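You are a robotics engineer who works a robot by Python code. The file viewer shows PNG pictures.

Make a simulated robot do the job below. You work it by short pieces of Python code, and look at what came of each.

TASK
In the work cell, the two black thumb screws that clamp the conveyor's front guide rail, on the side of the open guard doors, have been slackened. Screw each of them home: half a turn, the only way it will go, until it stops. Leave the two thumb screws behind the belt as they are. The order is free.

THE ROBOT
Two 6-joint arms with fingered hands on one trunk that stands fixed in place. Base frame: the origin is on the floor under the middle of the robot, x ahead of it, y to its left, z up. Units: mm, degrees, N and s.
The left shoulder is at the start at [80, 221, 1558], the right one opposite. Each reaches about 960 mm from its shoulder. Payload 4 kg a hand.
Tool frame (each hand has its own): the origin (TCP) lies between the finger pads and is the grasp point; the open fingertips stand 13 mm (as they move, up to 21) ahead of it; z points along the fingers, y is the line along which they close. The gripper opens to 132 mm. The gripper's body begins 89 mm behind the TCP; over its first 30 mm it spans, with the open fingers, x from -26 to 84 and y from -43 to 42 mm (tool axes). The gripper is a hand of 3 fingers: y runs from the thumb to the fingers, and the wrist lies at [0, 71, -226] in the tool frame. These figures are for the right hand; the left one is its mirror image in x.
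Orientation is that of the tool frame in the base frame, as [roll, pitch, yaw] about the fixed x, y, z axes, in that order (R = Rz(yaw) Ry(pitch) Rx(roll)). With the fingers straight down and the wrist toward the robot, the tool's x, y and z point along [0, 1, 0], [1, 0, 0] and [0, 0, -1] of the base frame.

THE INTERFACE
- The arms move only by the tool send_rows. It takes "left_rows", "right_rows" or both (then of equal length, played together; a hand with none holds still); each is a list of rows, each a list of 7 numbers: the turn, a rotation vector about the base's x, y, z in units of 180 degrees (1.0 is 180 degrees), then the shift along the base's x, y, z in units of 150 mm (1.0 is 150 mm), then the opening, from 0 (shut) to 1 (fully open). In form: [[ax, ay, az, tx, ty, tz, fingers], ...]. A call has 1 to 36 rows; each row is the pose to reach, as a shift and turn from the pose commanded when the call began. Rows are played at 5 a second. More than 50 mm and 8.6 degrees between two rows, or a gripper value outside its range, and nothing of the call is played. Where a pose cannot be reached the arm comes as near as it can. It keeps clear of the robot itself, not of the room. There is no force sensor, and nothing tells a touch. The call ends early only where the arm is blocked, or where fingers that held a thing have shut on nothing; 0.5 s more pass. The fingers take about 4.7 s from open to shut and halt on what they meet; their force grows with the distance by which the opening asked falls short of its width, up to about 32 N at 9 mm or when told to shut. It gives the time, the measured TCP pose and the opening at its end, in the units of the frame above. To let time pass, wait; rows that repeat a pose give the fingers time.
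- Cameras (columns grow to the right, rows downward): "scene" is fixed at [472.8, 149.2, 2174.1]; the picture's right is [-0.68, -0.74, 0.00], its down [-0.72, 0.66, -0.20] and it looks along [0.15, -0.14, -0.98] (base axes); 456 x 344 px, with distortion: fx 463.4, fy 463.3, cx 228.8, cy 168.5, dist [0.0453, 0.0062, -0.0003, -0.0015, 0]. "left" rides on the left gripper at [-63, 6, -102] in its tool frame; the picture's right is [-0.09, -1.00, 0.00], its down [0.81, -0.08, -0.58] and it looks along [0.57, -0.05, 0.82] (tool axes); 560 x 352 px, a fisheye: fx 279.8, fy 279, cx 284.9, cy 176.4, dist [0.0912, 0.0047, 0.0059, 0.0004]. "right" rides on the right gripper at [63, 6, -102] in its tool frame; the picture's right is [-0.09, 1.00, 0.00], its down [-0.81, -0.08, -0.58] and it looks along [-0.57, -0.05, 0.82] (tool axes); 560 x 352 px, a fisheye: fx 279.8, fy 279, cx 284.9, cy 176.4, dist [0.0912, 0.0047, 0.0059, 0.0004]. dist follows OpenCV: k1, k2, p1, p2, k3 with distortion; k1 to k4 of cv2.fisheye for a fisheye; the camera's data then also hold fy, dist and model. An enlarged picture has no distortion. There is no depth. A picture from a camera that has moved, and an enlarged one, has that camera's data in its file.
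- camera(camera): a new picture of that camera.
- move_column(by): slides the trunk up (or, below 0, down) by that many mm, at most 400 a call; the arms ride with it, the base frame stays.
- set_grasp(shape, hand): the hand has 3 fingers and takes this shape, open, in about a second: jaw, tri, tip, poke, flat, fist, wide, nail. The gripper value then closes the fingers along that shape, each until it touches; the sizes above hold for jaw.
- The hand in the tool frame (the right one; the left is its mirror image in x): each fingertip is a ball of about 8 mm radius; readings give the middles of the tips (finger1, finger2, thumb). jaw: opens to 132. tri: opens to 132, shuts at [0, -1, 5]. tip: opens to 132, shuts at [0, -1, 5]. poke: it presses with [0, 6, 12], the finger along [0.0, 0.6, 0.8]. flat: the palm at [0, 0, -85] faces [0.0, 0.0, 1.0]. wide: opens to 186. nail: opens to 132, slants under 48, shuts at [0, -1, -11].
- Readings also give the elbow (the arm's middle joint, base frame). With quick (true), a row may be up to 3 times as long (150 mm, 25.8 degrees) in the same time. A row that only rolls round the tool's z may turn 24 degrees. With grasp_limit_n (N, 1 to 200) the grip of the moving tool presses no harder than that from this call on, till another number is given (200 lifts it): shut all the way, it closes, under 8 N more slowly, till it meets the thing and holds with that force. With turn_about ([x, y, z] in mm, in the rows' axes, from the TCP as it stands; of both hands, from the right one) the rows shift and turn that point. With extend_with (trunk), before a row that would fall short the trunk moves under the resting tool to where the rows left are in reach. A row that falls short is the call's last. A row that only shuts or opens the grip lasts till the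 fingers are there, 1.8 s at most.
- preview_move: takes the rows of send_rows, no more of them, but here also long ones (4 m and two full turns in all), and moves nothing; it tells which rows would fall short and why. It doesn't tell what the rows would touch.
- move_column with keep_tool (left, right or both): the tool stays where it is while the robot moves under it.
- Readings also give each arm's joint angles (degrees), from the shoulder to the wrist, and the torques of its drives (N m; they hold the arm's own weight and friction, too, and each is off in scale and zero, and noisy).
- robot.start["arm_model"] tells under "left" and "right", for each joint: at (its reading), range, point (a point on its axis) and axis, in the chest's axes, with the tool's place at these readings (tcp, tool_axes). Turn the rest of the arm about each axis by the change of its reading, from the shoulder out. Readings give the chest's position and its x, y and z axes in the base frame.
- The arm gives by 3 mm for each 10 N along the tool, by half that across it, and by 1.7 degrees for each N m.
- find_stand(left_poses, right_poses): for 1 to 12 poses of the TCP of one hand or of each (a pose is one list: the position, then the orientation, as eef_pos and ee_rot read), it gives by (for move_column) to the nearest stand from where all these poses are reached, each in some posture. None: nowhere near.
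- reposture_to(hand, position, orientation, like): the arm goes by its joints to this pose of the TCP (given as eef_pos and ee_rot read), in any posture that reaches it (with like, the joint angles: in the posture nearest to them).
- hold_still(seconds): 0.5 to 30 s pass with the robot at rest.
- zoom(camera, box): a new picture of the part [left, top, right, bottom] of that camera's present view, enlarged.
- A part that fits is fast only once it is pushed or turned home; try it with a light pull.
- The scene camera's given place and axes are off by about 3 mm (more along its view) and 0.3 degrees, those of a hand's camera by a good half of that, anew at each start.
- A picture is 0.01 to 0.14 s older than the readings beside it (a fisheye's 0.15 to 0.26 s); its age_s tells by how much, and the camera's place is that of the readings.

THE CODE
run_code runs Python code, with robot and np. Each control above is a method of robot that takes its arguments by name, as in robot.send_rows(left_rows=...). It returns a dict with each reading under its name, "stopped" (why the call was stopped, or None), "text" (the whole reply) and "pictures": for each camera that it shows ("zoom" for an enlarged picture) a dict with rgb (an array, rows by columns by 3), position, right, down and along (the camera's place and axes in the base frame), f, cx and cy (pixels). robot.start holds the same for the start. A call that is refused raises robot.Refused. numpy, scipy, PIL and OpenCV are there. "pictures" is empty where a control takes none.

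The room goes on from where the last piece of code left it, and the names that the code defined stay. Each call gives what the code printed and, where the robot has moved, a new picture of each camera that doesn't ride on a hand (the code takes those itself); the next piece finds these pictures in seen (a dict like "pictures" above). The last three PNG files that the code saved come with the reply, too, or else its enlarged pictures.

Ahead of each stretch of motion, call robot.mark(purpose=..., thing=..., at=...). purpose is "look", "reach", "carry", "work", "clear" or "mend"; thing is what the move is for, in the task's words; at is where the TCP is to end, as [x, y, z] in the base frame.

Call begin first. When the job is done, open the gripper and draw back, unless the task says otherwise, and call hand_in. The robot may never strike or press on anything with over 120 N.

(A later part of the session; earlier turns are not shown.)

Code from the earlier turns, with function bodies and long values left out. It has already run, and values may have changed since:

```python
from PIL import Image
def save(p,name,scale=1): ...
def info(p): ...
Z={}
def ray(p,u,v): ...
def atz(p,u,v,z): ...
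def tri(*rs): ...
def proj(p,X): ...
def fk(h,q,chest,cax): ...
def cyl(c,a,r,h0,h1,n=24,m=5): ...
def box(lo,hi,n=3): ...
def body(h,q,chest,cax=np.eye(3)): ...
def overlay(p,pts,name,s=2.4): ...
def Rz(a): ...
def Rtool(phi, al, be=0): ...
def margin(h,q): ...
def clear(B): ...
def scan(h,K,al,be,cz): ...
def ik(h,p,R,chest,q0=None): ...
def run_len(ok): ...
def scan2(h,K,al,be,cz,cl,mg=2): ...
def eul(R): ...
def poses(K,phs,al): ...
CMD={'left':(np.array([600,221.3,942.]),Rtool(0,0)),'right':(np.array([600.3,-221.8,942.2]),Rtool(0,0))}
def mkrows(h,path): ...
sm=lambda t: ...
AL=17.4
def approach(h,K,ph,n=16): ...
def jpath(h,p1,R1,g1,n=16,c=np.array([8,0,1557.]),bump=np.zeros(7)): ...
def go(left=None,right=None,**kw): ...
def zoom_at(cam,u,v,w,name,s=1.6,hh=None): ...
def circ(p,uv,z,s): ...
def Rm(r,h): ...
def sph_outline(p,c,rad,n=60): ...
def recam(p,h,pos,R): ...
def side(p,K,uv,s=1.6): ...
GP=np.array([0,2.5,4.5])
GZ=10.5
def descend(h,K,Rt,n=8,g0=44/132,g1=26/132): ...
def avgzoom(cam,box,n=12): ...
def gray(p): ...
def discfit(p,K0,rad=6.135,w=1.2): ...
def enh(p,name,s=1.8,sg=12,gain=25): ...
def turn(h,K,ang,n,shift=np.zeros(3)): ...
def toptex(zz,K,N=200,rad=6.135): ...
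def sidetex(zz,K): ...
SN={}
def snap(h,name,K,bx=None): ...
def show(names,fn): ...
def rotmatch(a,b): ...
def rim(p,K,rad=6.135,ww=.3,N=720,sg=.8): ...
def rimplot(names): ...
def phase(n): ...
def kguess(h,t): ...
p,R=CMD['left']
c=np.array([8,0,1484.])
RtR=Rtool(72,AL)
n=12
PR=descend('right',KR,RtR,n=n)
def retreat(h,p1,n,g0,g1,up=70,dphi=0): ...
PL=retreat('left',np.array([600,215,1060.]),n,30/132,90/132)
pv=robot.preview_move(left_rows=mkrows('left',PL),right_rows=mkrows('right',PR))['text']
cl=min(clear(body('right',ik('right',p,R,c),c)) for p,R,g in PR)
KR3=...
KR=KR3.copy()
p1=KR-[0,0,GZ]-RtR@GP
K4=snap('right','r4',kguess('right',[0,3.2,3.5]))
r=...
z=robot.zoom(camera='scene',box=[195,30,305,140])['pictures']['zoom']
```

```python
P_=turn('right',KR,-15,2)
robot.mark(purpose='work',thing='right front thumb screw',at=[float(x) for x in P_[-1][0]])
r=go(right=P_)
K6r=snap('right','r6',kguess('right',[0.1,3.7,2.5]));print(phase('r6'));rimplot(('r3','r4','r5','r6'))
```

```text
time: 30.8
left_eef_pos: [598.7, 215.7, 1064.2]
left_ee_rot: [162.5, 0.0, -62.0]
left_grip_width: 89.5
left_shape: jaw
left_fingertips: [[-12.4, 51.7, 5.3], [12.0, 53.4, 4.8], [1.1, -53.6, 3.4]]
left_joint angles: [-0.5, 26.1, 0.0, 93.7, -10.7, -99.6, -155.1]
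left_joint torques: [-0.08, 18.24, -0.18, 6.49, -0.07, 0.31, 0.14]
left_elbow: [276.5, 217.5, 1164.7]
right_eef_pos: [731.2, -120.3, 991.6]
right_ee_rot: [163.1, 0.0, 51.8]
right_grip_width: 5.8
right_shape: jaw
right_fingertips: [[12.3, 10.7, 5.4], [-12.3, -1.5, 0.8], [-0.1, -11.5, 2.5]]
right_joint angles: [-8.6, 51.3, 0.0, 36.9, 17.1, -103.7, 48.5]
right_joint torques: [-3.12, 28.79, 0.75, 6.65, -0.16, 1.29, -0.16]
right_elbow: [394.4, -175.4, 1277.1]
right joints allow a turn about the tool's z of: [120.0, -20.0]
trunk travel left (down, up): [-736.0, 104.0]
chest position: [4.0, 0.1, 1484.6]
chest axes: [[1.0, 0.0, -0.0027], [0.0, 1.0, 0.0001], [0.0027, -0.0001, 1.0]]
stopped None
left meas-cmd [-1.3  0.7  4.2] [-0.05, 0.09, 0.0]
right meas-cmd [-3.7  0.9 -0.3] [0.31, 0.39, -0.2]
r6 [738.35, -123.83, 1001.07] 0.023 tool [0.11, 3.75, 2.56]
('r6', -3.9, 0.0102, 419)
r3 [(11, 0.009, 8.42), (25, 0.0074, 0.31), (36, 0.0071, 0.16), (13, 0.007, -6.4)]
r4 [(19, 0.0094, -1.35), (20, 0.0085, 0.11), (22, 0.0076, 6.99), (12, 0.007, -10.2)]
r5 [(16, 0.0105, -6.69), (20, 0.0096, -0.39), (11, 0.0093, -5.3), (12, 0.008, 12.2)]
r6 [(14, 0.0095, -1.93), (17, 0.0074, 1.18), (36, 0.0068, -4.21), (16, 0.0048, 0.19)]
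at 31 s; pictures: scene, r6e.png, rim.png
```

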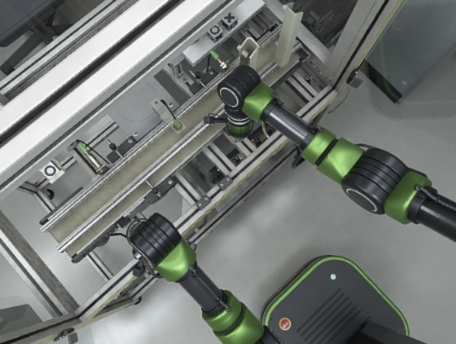

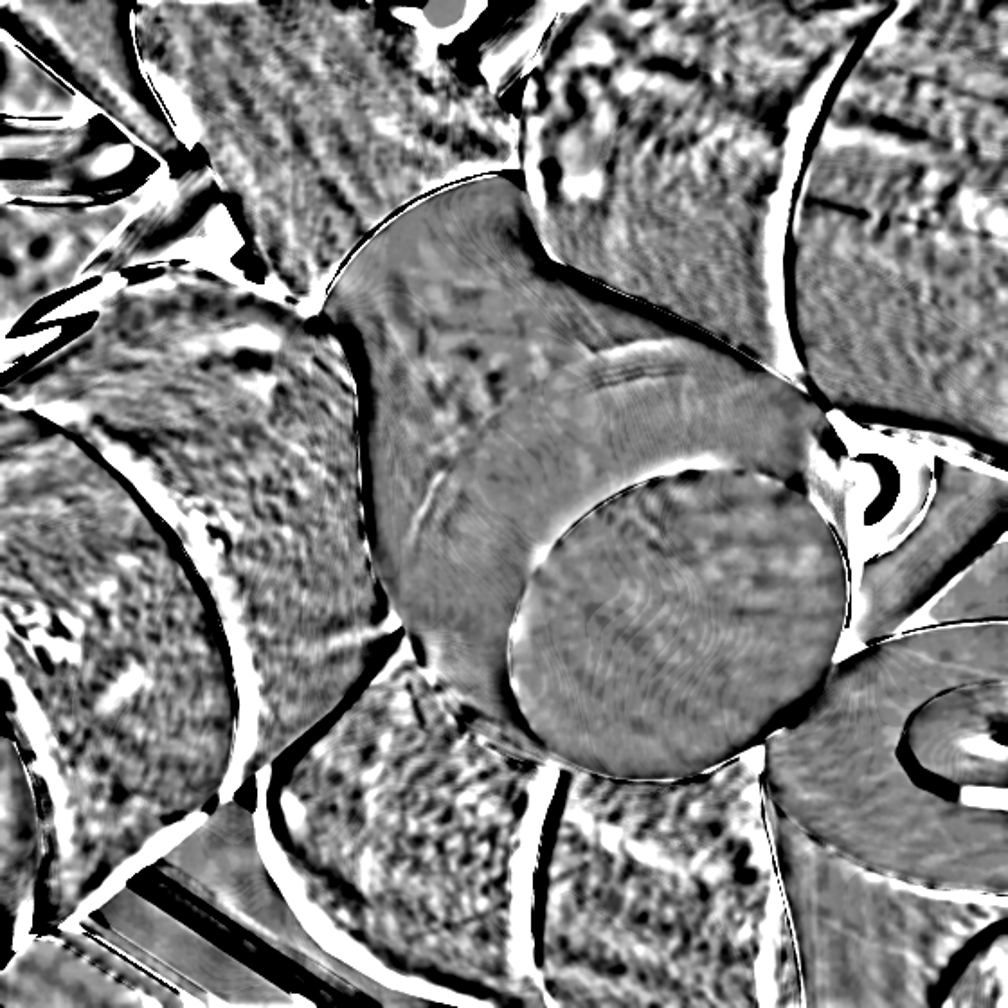

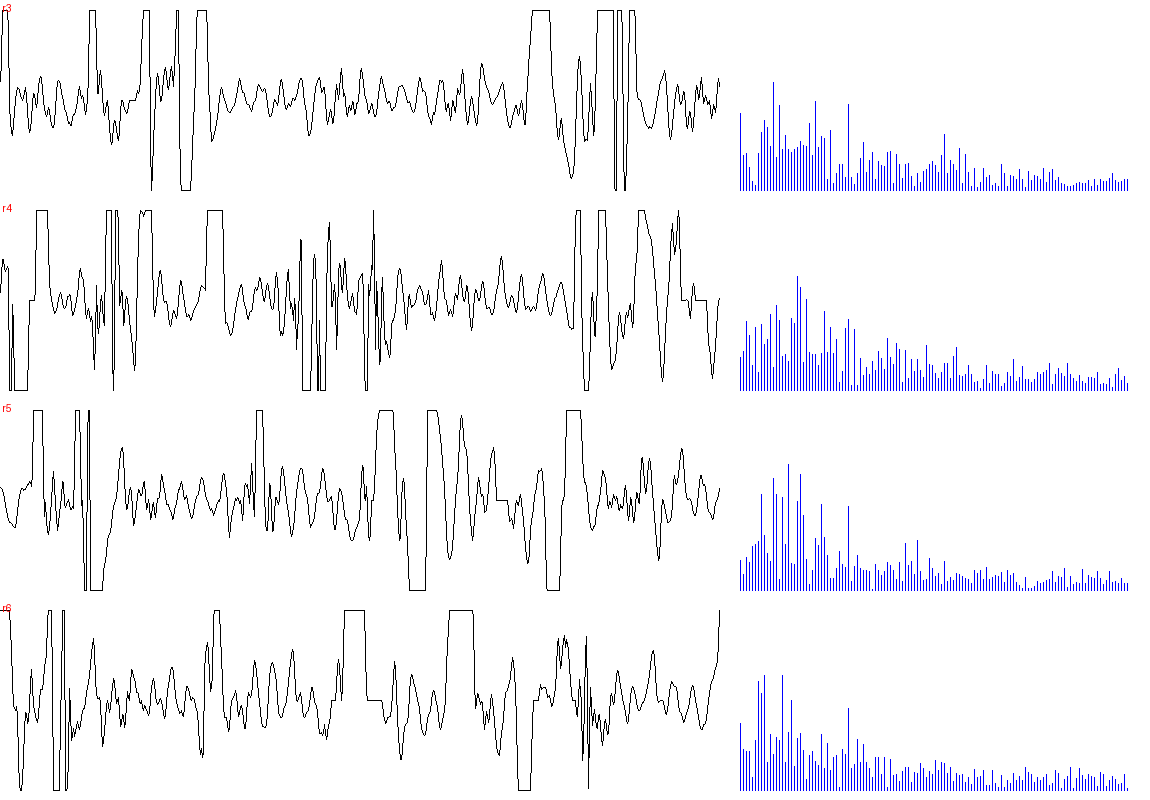

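```python
P_=turn('right',KR,-91,12)
c=np.array([8,0,1484.]);cl=min(clear(body('right',ik('right',p,R,c),c)) for p,R,g in P_);print(cl)
pv=robot.preview_move(right_rows=mkrows('right',P_))['text'];print(pv)
if cl[0]>10 and pv.startswith('every'):
    robot.mark(purpose='work',thing='right front thumb screw',at=[float(x) for x in P_[-1][0]])
    r=go(right=P_)
    K7r=snap('right','r7',kguess('right',[0.1,3.7,2.8]));print(phase('r7'));rimplot(('r6','r7'))
    zoom_at('right',285,165,150,'r7w')
    z=robot.zoom(camera='scene',box=[195,30,305,140])['pictures']['zoom'];save(z,'s.png',2.4)
```

```text
(14.1, 'cam', 'stand')
every row is in reach
right fingertips at the last pose, as now bent (base frame): [[741.0, -136.0, 991.0], [730.0, -111.0, 991.0], [745.0, -112.0, 987.0]]
time: 33.8
left_eef_pos: [600.3, 216.8, 1063.4]
left_ee_rot: [162.5, 0.0, -62.0]
left_grip_width: 89.5
left_shape: jaw
left_fingertips: [[-12.4, 51.7, 5.3], [12.0, 53.4, 4.8], [1.1, -53.6, 3.4]]
left_joint angles: [-0.5, 26.2, 0.0, 93.5, -10.7, -99.5, -155.1]
left_joint torques: [0.32, 17.63, 0.09, 6.76, -0.1, 0.21, 0.11]
left_elbow: [276.5, 217.5, 1164.7]
right_eef_pos: [737.0, -116.9, 992.4]
right_ee_rot: [162.5, 0.2, -38.7]
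right_grip_width: 5.1
right_shape: jaw
right_fingertips: [[11.6, 10.5, 6.4], [-12.0, 0.0, 1.7], [-0.1, -9.5, 1.5]]
right_joint angles: [-8.9, 53.7, 0.0, 32.2, 16.1, -69.7, 134.3]
right_joint torques: [-1.69, 29.06, 0.71, 5.82, -0.97, 1.41, 0.04]
right_elbow: [399.4, -170.5, 1293.2]
right joints allow a turn about the tool's z of: [30.0, -10.0]
trunk travel left (down, up): [-736.0, 104.0]
chest position: [5.4, 0.4, 1483.8]
chest axes: [[1.0, 0.0, -0.0028], [0.0, 1.0, -0.0003], [0.0028, 0.0003, 1.0]]
stopped None
left meas-cmd [0.3 1.8 3.4] [-0.05, 0.09, 0.0]
right meas-cmd [-3.1  3.7  0.5] [0.05, 0.22, 0.3]
r7 [736.14, -125.04, 1000.76] 0.022 tool [-0.35, 5.18, 3.33]
('r7', -0.82, 0.0079, 542)
r6 [(14, 0.0095, -1.93), (17, 0.0074, 1.18), (36, 0.0068, -4.21), (16, 0.0048, 0.19)]
r7 [(36, 0.0079, -0.53), (21, 0.0063, -3.55), (18, 0.0053, 5.65), (22, 0.0052, 6.07)]
at 34 s; pictures: scene, rim.png, r7w.png, s.png
```

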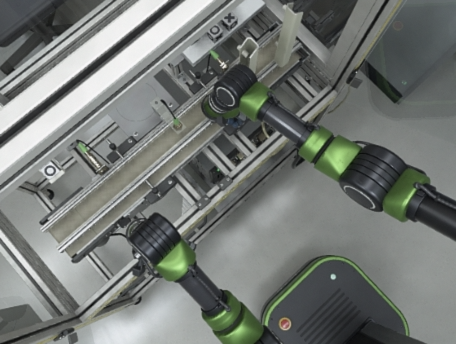

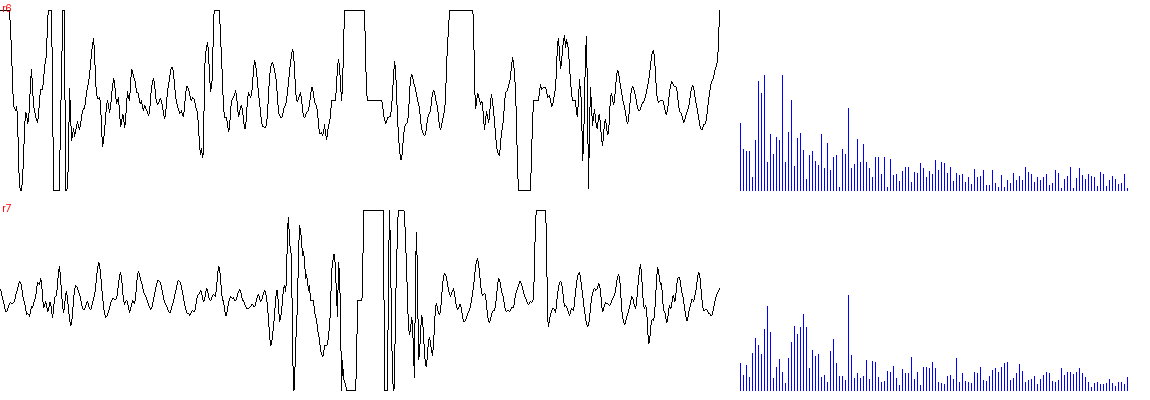

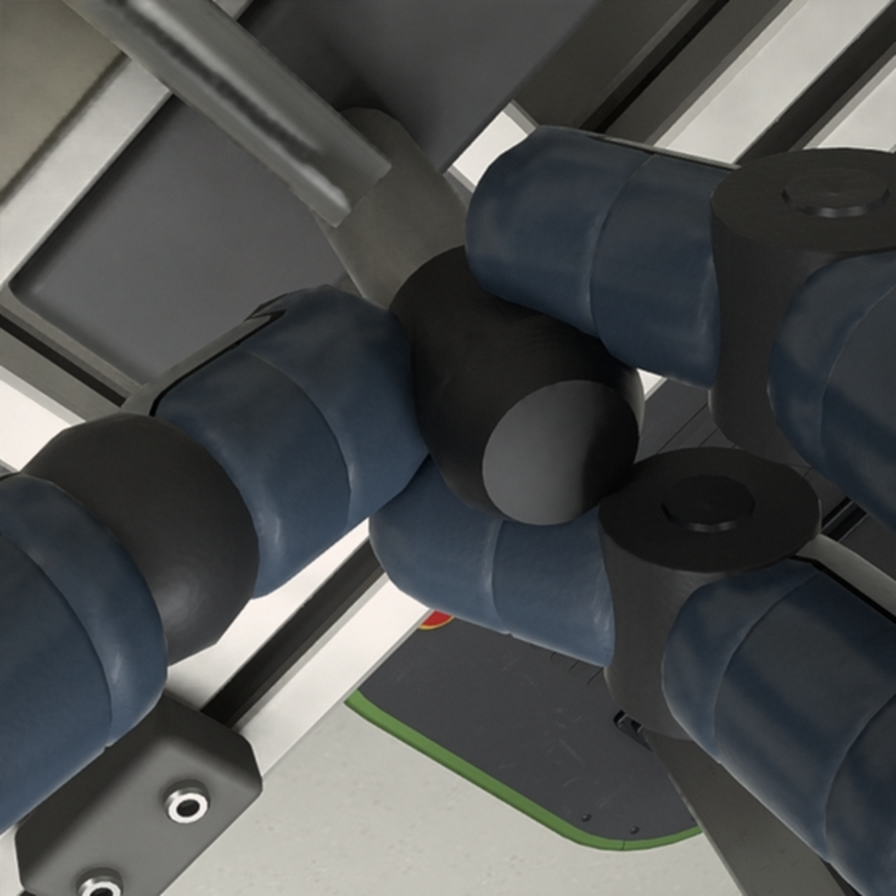

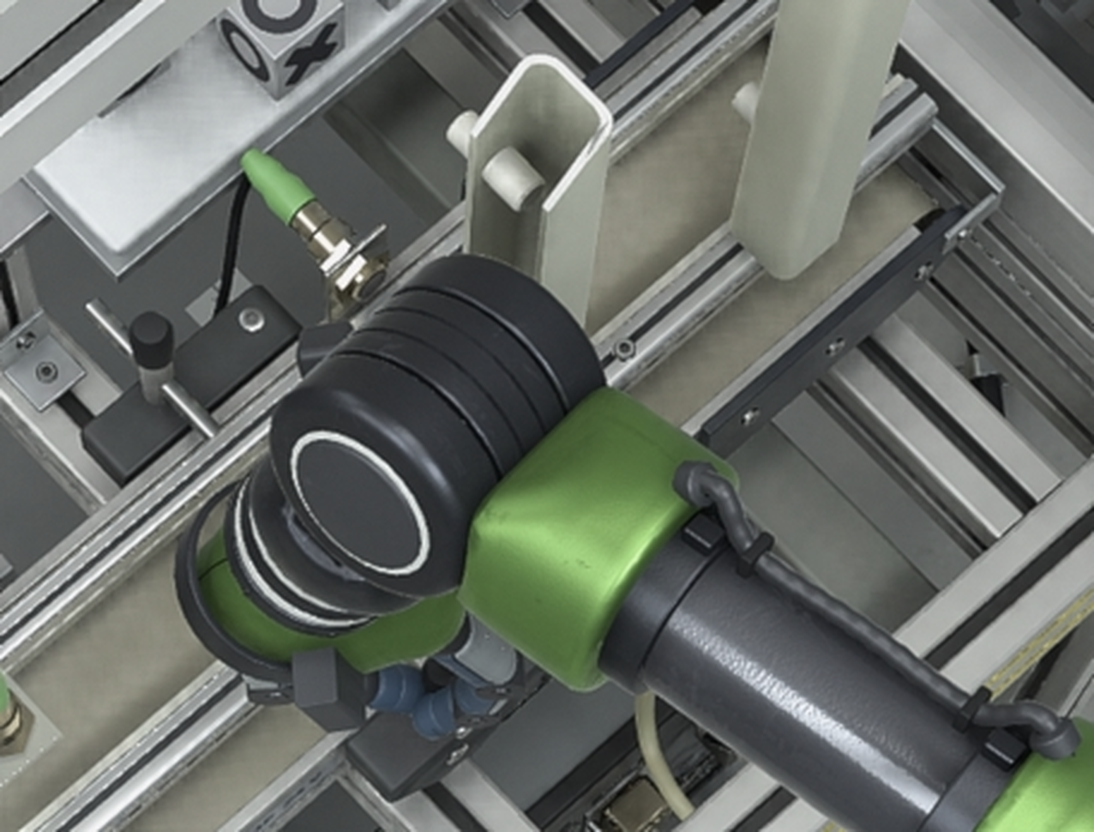

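```python
P_=turn('right',KR,-4.5,1)
print(min(clear(body('right',ik('right',p,R,c),c)) for p,R,g in P_))
robot.mark(purpose='work',thing='right front thumb screw',at=[float(x) for x in P_[-1][0]])
r=go(right=P_)
K8r=snap('right','r8',kguess('right',[-.3,5.2,3.3]));print(phase('r8'));rimplot(('r7','r8'))
```

```text
(8.1, 'cam', 'stand')
time: 34.7
left_eef_pos: [600.4, 217.1, 1063.2]
left_ee_rot: [162.5, 0.0, -62.0]
left_grip_width: 89.5
left_shape: jaw
left_fingertips: [[-12.4, 51.7, 5.3], [12.0, 53.4, 4.8], [1.1, -53.6, 3.4]]
left_joint angles: [-0.5, 26.2, 0.0, 93.6, -10.7, -99.5, -155.1]
left_joint torques: [0.75, 17.09, 0.38, 7.04, 0.03, 0.17, 0.12]
left_elbow: [276.5, 217.5, 1164.7]
right_eef_pos: [738.4, -117.6, 992.5]
right_ee_rot: [162.4, 0.2, -43.2]
right_grip_width: 5.0
right_shape: jaw
right_fingertips: [[11.6, 10.5, 6.4], [-11.5, 0.9, 3.0], [0.0, -8.5, 1.4]]
right_joint angles: [-9.0, 53.7, 0.0, 32.3, 14.7, -68.5, 138.8]
right_joint torques: [-1.47, 28.33, 0.94, 6.38, -1.14, 0.93, 0.15]
right_elbow: [399.4, -170.5, 1293.2]
right joints allow a turn about the tool's z of: [20.0, -10.0]
trunk travel left (down, up): [-736.0, 104.0]
chest position: [5.8, 0.8, 1483.8]
chest axes: [[1.0, 0.0001, -0.0032], [-0.0001, 1.0, -0.0006], [0.0032, 0.0006, 1.0]]
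stopped None
left meas-cmd [0.4 2.1 3.2] [-0.05, 0.09, 0.0]
right meas-cmd [-2.   3.2  0.6] [-0.01, 0.28, 0.3]
r8 [735.27, -125.4, 1000.5] 0.026 tool [-0.55, 5.94, 3.84]
('r8', -0.65, 0.0099, 540)
r7 [(36, 0.0079, -0.53), (21, 0.0063, -3.55), (18, 0.0053, 5.65), (22, 0.0052, 6.07)]
r8 [(36, 0.009, -0.94), (18, 0.0072, 3.98), (17, 0.0063, -6.32), (22, 0.005, 2.86)]
at 35 s; pictures: scene, r8e.png, rim.png
```

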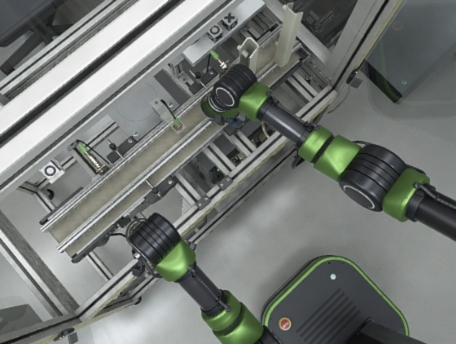

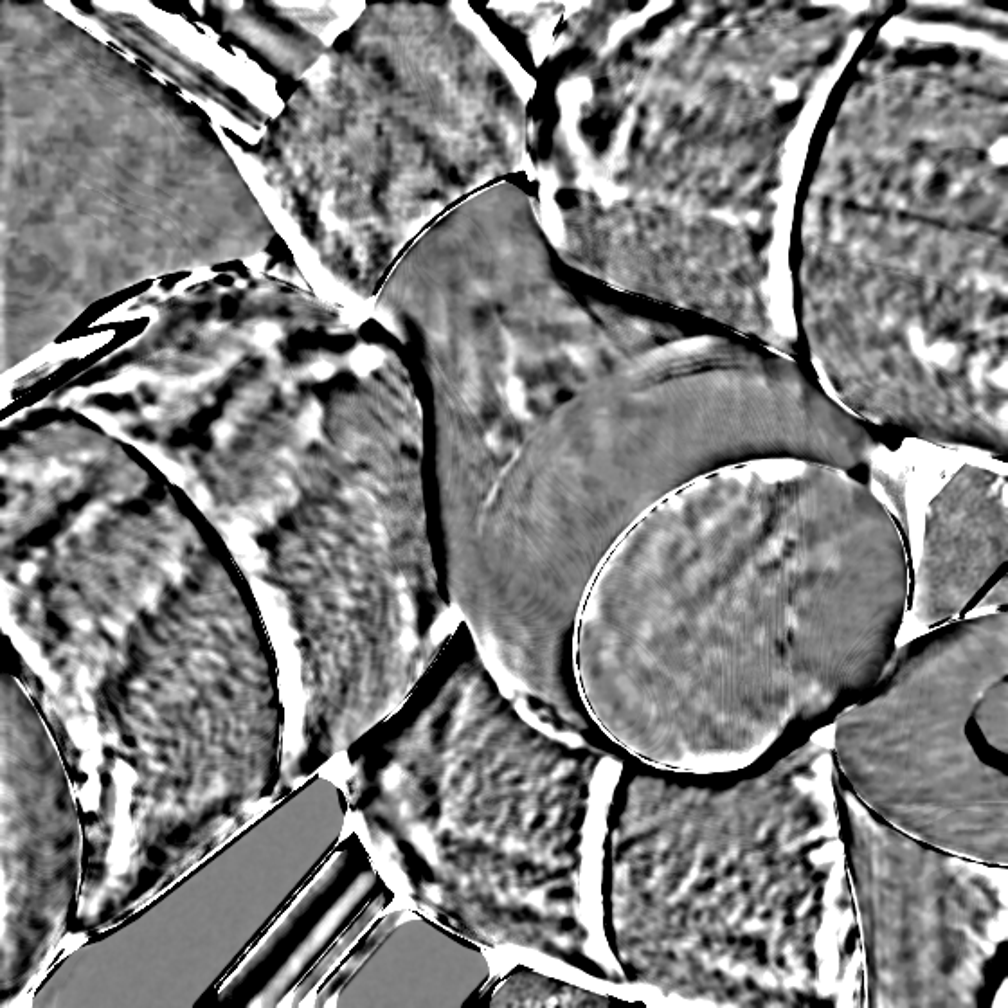

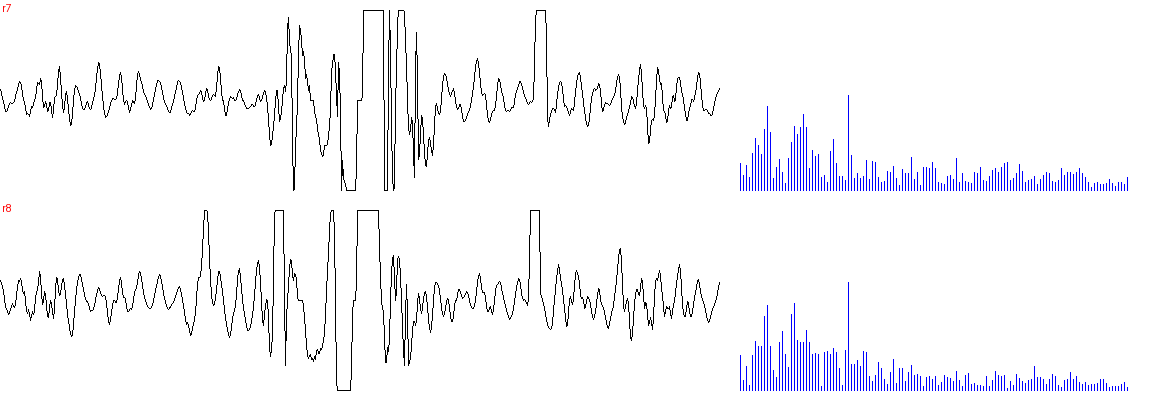

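```python
p,R=CMD['right'];p=p-Rz(-133.5)@np.array([1.5,0,0])
robot.mark(purpose='clear',thing='right front thumb screw',at=[float(x) for x in p])
r=go(right=[(p,R,32/132)])
K9r=snap('right','r9',kguess('right',[0,4,4.1]));print(phase('r9'))
zoom_at('right',285,165,150,'r9w');rimplot(('r8','r9'))
```

```text
time: 35.6
left_eef_pos: [600.0, 217.0, 1063.7]
left_ee_rot: [162.5, 0.0, -61.9]
left_grip_width: 89.5
left_shape: jaw
left_fingertips: [[-12.4, 51.7, 5.3], [12.0, 53.4, 4.8], [1.1, -53.6, 3.4]]
left_joint angles: [-0.5, 26.0, 0.0, 93.9, -10.7, -99.6, -155.1]
left_joint torques: [0.84, 17.39, 0.57, 6.14, -0.06, 0.35, 0.12]
left_elbow: [276.5, 217.5, 1164.7]
right_eef_pos: [741.8, -117.7, 994.2]
right_ee_rot: [162.5, -0.1, -43.6]
right_grip_width: 37.0
right_shape: jaw
right_fingertips: [[12.6, 27.8, 4.0], [-11.5, 30.5, 5.0], [0.0, -24.9, 3.5]]
right_joint angles: [-9.0, 54.0, 0.0, 32.0, 14.4, -68.3, 139.2]
right_joint torques: [-2.67, 25.53, 0.87, 4.41, -0.46, 0.16, 0.31]
right_elbow: [403.8, -168.1, 1297.1]
right joints allow a turn about the tool's z of: [20.0, -10.0]
trunk travel left (down, up): [-736.0, 104.0]
chest position: [4.5, 2.4, 1484.0]
chest axes: [[1.0, -0.0005, -0.0034], [0.0005, 1.0, -0.0007], [0.0034, 0.0007, 1.0]]
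stopped None
left meas-cmd [0.  2.  3.7] [-0.05, 0.09, 0.1]
right meas-cmd [0.4 2.  2.3] [-0.14, -0.0, -0.1]
r9 [740.63, -125.41, 1004.05] 0.175 tool [3.35, 4.92, -0.2]
('r9', 0.0, 0.0, 0)
r8 [(36, 0.009, -0.94), (18, 0.0072, 3.98), (17, 0.0063, -6.32), (22, 0.005, 2.86)]
r9 [(22, 0.0171, -2.25), (27, 0.0166, 3.23), (17, 0.0159, 6.73), (12, 0.0125, 12.05)]
at 36 s; pictures: scene, r9e.png, r9w.png, rim.png
```

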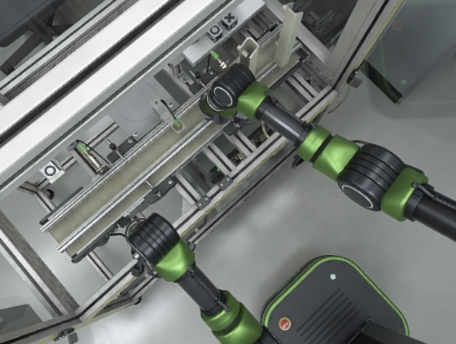

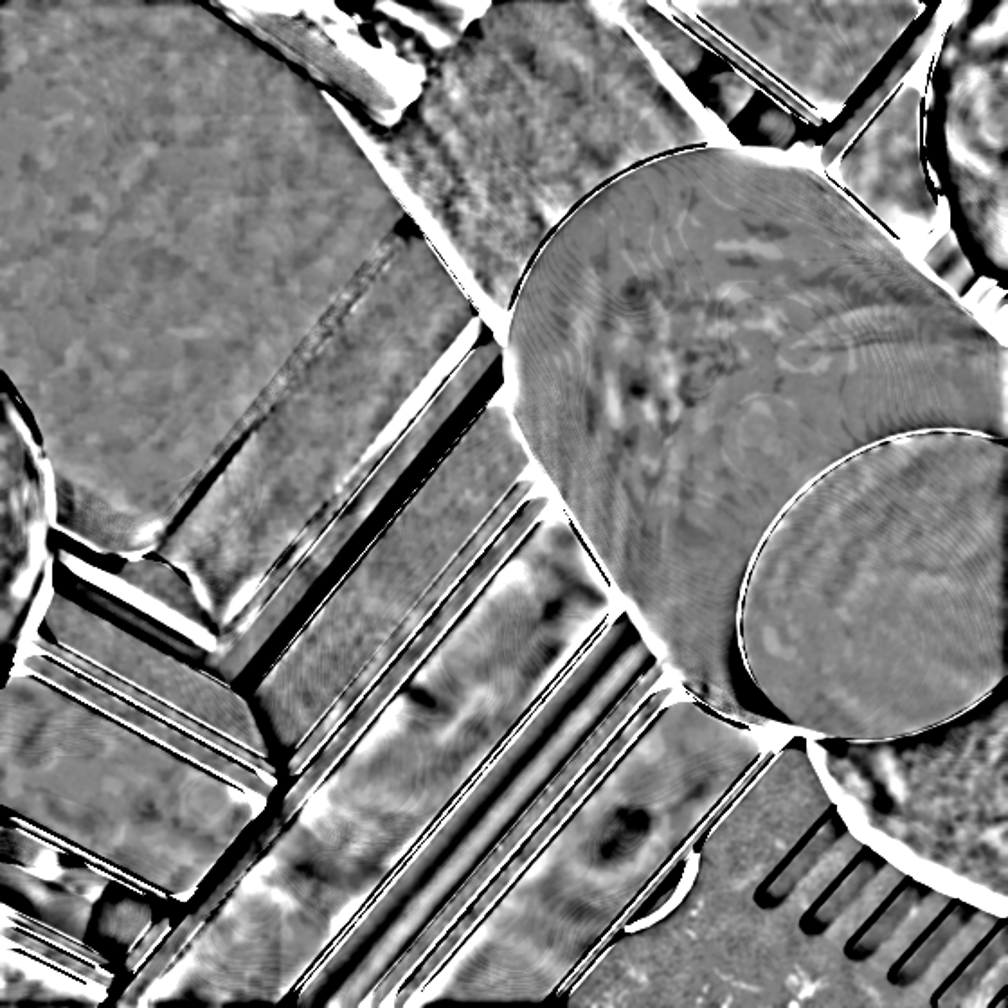

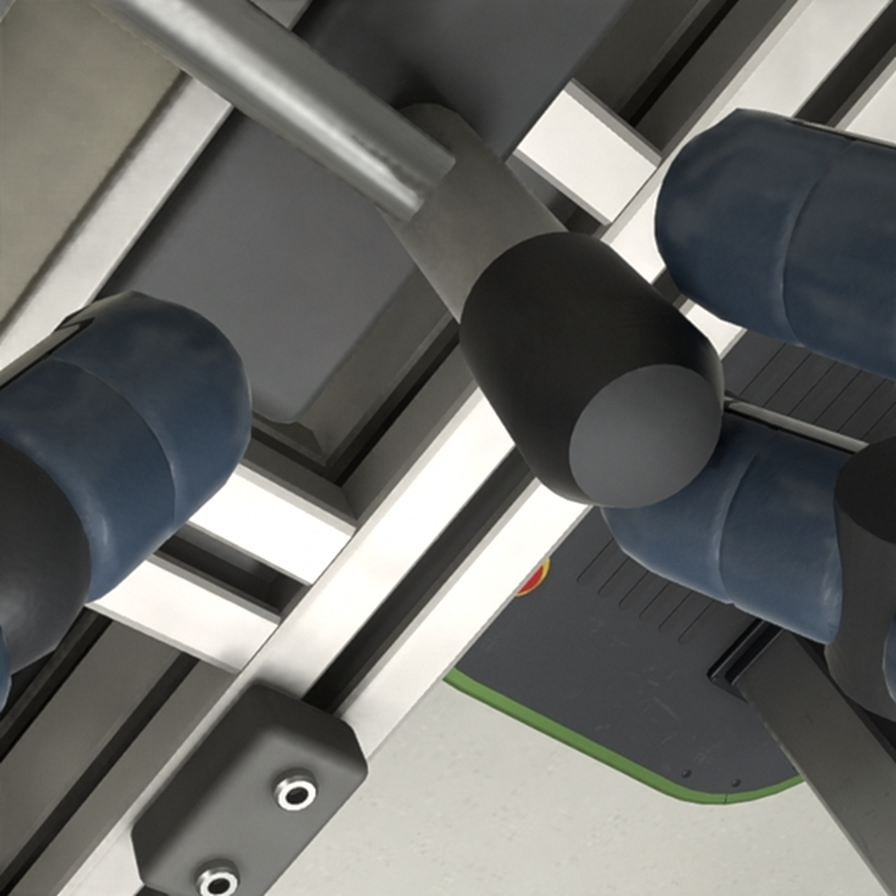

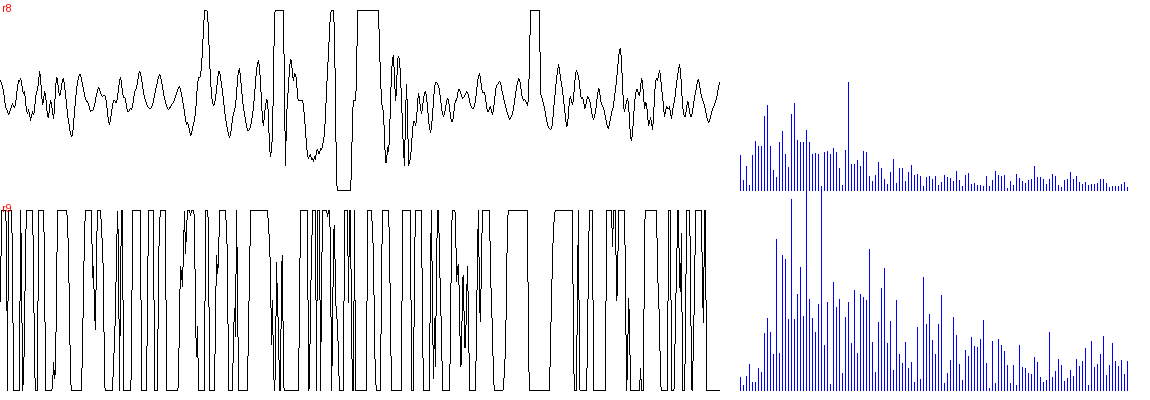

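```python
zz=recam(Z['r9w'],'right',*CMD['right']);k0=atz(zz,645/1.6,436/1.6,999)
K9r=snap('right','r9',k0,bx=[270,116,350,196]);print(k0,phase('r9'))
zoom_at('right',285,165,150,'r9w');rimplot(('r8','r9'))
R3=robot.camera(camera='right')['pictures']['right'];save(R3,'r.png',2)
```

```text
r9 [732.25, -128.43, 1001.02] 0.019 tool [-0.66, 11.61, 5.07]
[ 730.8 -128.2  999. ] ('r9', 0.26, 0.0077, 571)
r8 [(36, 0.009, -0.94), (18, 0.0072, 3.98), (17, 0.0063, -6.32), (22, 0.005, 2.86)]
r9 [(15, 0.0086, -6.97), (13, 0.008, 8.73), (17, 0.0073, 1.81), (18, 0.0059, -6.62)]
at 36 s; pictures: r9w.png, rim.png, r.png
```

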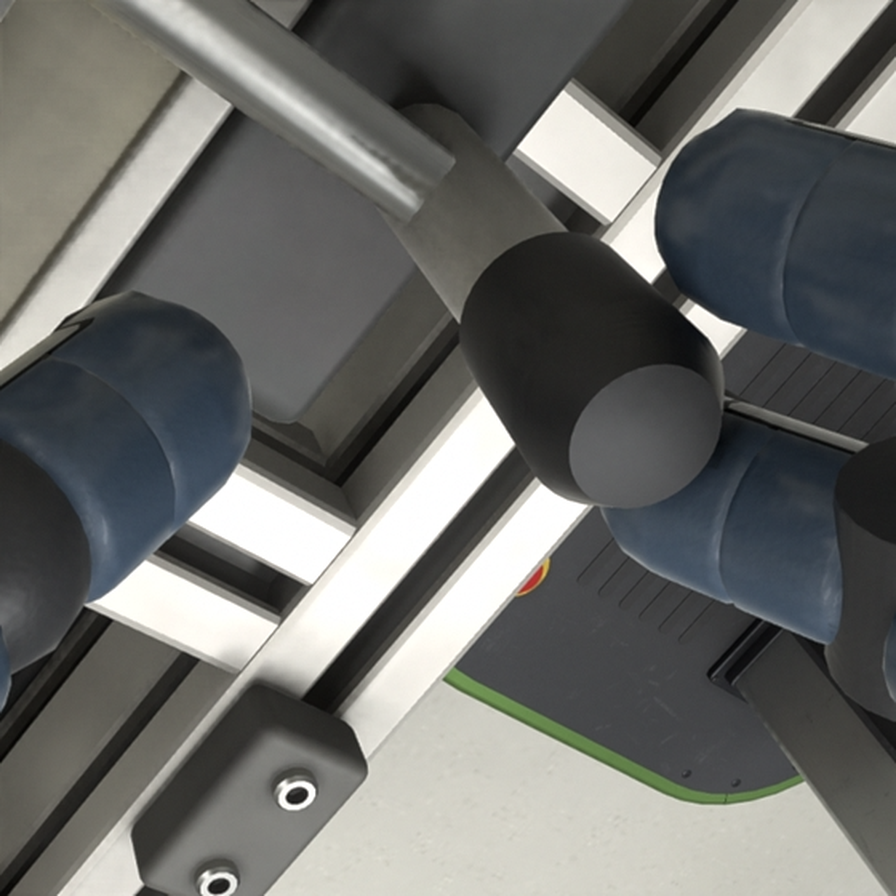

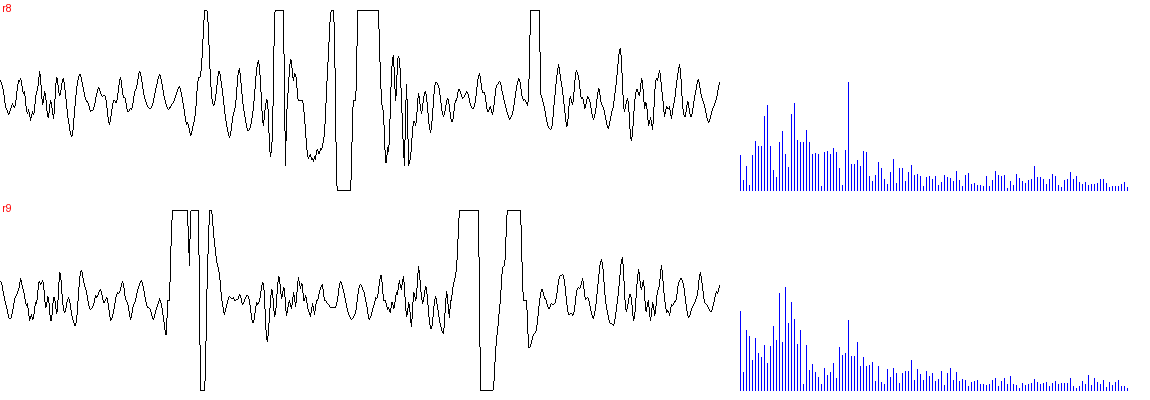

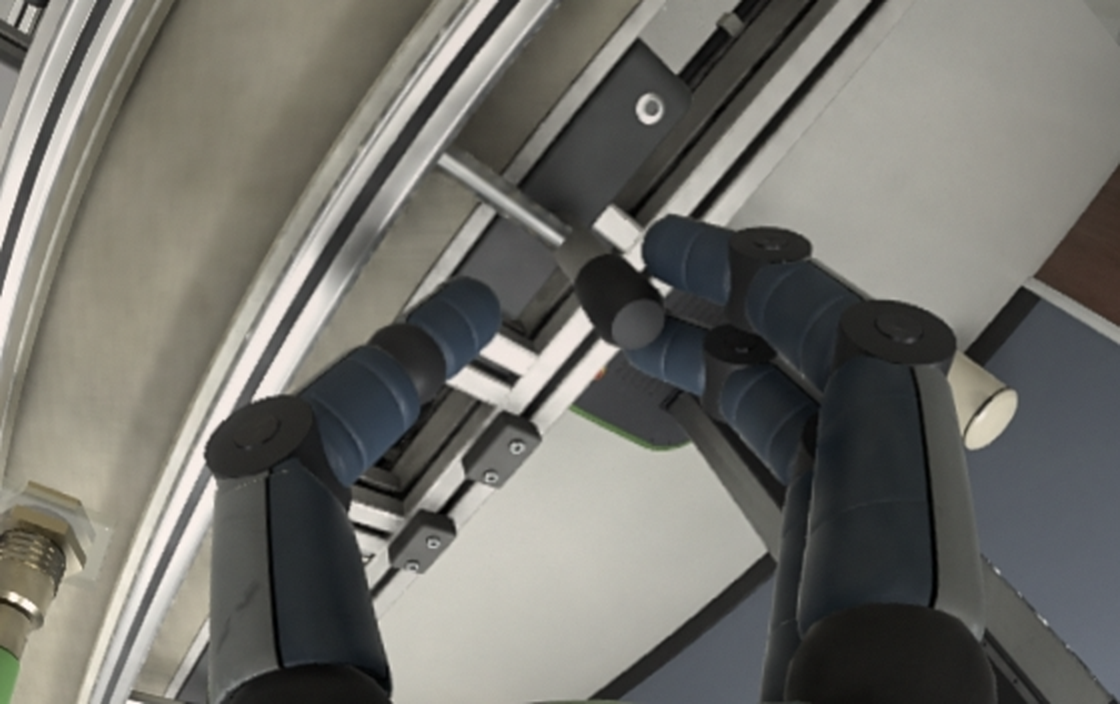

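```python
p0,R=CMD['right'];p1=np.array([595,-105,1062.]);n=14;P_=[]
c1=p0+[-8,0,45];c2=p0+[-25,22,75]
for t in np.linspace(0,1,n+1)[1:]:
    s=sm(t);P_.append(((1-s)**3*p0+3*s*(1-s)**2*c1+3*s*s*(1-s)*c2+s**3*p1,R,min(90,34+75*t)/132))
c=np.array([8,0,1484.]);cls=[clear(body('right',ik('right',p,R,c),c)) for p,R,g in P_];print(cls)
pv=robot.preview_move(right_rows=mkrows('right',P_))['text'];print(pv)
if min(cls)[0]>8 and pv.startswith('every'):
    robot.mark(purpose='clear',thing='right front thumb screw',at=[float(x) for x in p1])
    r=go(right=P_)
    z=robot.zoom(camera='scene',box=[120,90,272,205])['pictures']['zoom'];save(z,'s1.png',2.2)
    z=robot.zoom(camera='scene',box=[0,0,228,172])['pictures']['zoom']
    z2=robot.zoom(camera='scene',box=[200,0,428,172])['pictures']['zoom']
    Image.fromarray(np.vstack([np.hstack([Z['d']['rgb'],z['rgb']]),np.hstack([Z['e']['rgb'],z2['rgb']])])).resize((1277,972),Image.LANCZOS).save('s2.png')
```

```text
[(9.2, 'cam', 'stand'), (9.4, 'cam', 'stand'), (10.1, 'cam', 'stand'), (11.4, 'cam', 'stand'), (13.6, 'cam', 'stand'), (16.3, 'cam', 'post'), (19.3, 'cam', 'post'), (22.1, 'cam', 'post'), (31.4, 'cam', 'post'), (47.4, 'cam', 'post'), (63.4, 'cam', 'post'), (77.2, 'cam', 'post'), (87.7, 'cam', 'post'), (91.8, 'cam', 'post')]
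every row is in reach
right fingertips at the last pose, as now bent (base frame): [[583.0, -133.0, 1067.0], [564.0, -118.0, 1067.0], [609.0, -88.0, 1052.0]]
time: 39.0
left_eef_pos: [600.4, 216.9, 1063.4]
left_ee_rot: [162.5, 0.0, -61.9]
left_grip_width: 89.5
left_shape: jaw
left_fingertips: [[-12.4, 51.7, 5.3], [12.0, 53.4, 4.8], [1.1, -53.6, 3.4]]
left_joint angles: [-0.5, 26.2, 0.0, 93.6, -10.7, -99.5, -155.1]
left_joint torques: [0.21, 17.99, 0.45, 6.7, -0.06, 0.19, 0.15]
left_elbow: [279.9, 218.6, 1160.8]
right_eef_pos: [593.5, -104.0, 1062.8]
right_ee_rot: [162.4, -0.1, -43.3]
right_grip_width: 91.2
right_shape: jaw
right_fingertips: [[12.4, 51.6, 6.0], [-11.8, 53.6, 5.7], [0.2, -53.7, 3.4]]
right_joint angles: [-13.0, 27.1, 0.0, 92.2, 12.3, -99.9, 150.5]
right_joint torques: [-2.83, 17.61, 0.7, 4.31, -0.53, 0.0, 0.29]
right_elbow: [278.4, -175.3, 1169.6]
right joints allow a turn about the tool's z of: [20.0, -40.0]
trunk travel left (down, up): [-736.0, 104.0]
chest position: [4.8, 1.0, 1483.7]
chest axes: [[1.0, 0.0, -0.0031], [0.0, 1.0, -0.0003], [0.0031, 0.0003, 1.0]]
stopped None
left meas-cmd [0.4 1.9 3.4] [-0.05, 0.09, 0.1]
right meas-cmd [-1.5  1.   0.8] [-0.21, 0.06, 0.2]
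at 39 s; pictures: scene, s1.png, s2.png
```

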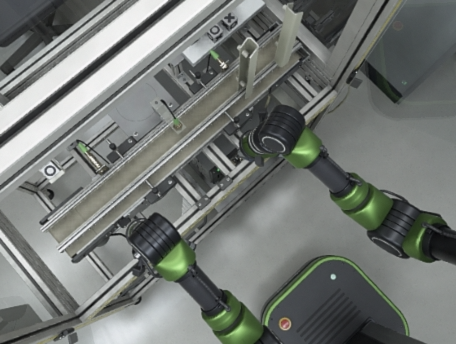

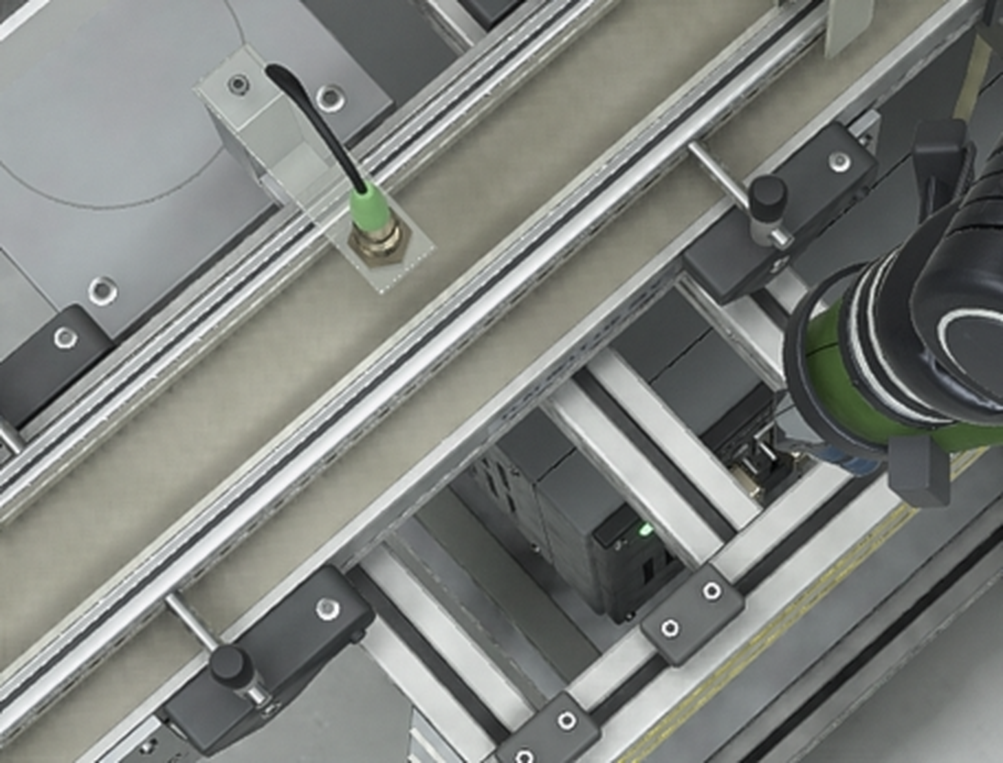

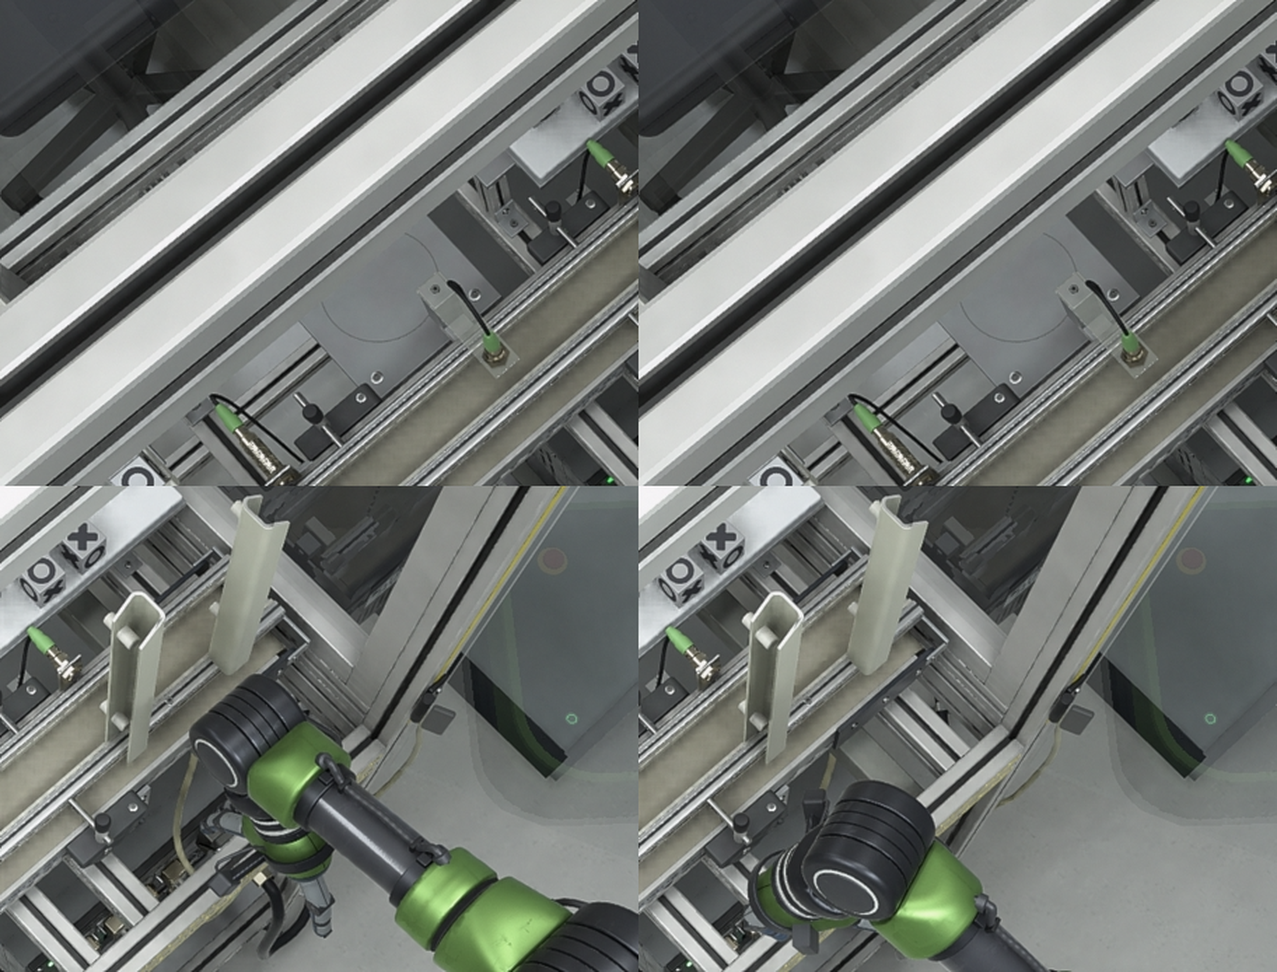

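Request:
hand_in()

```text
Handed in.
```

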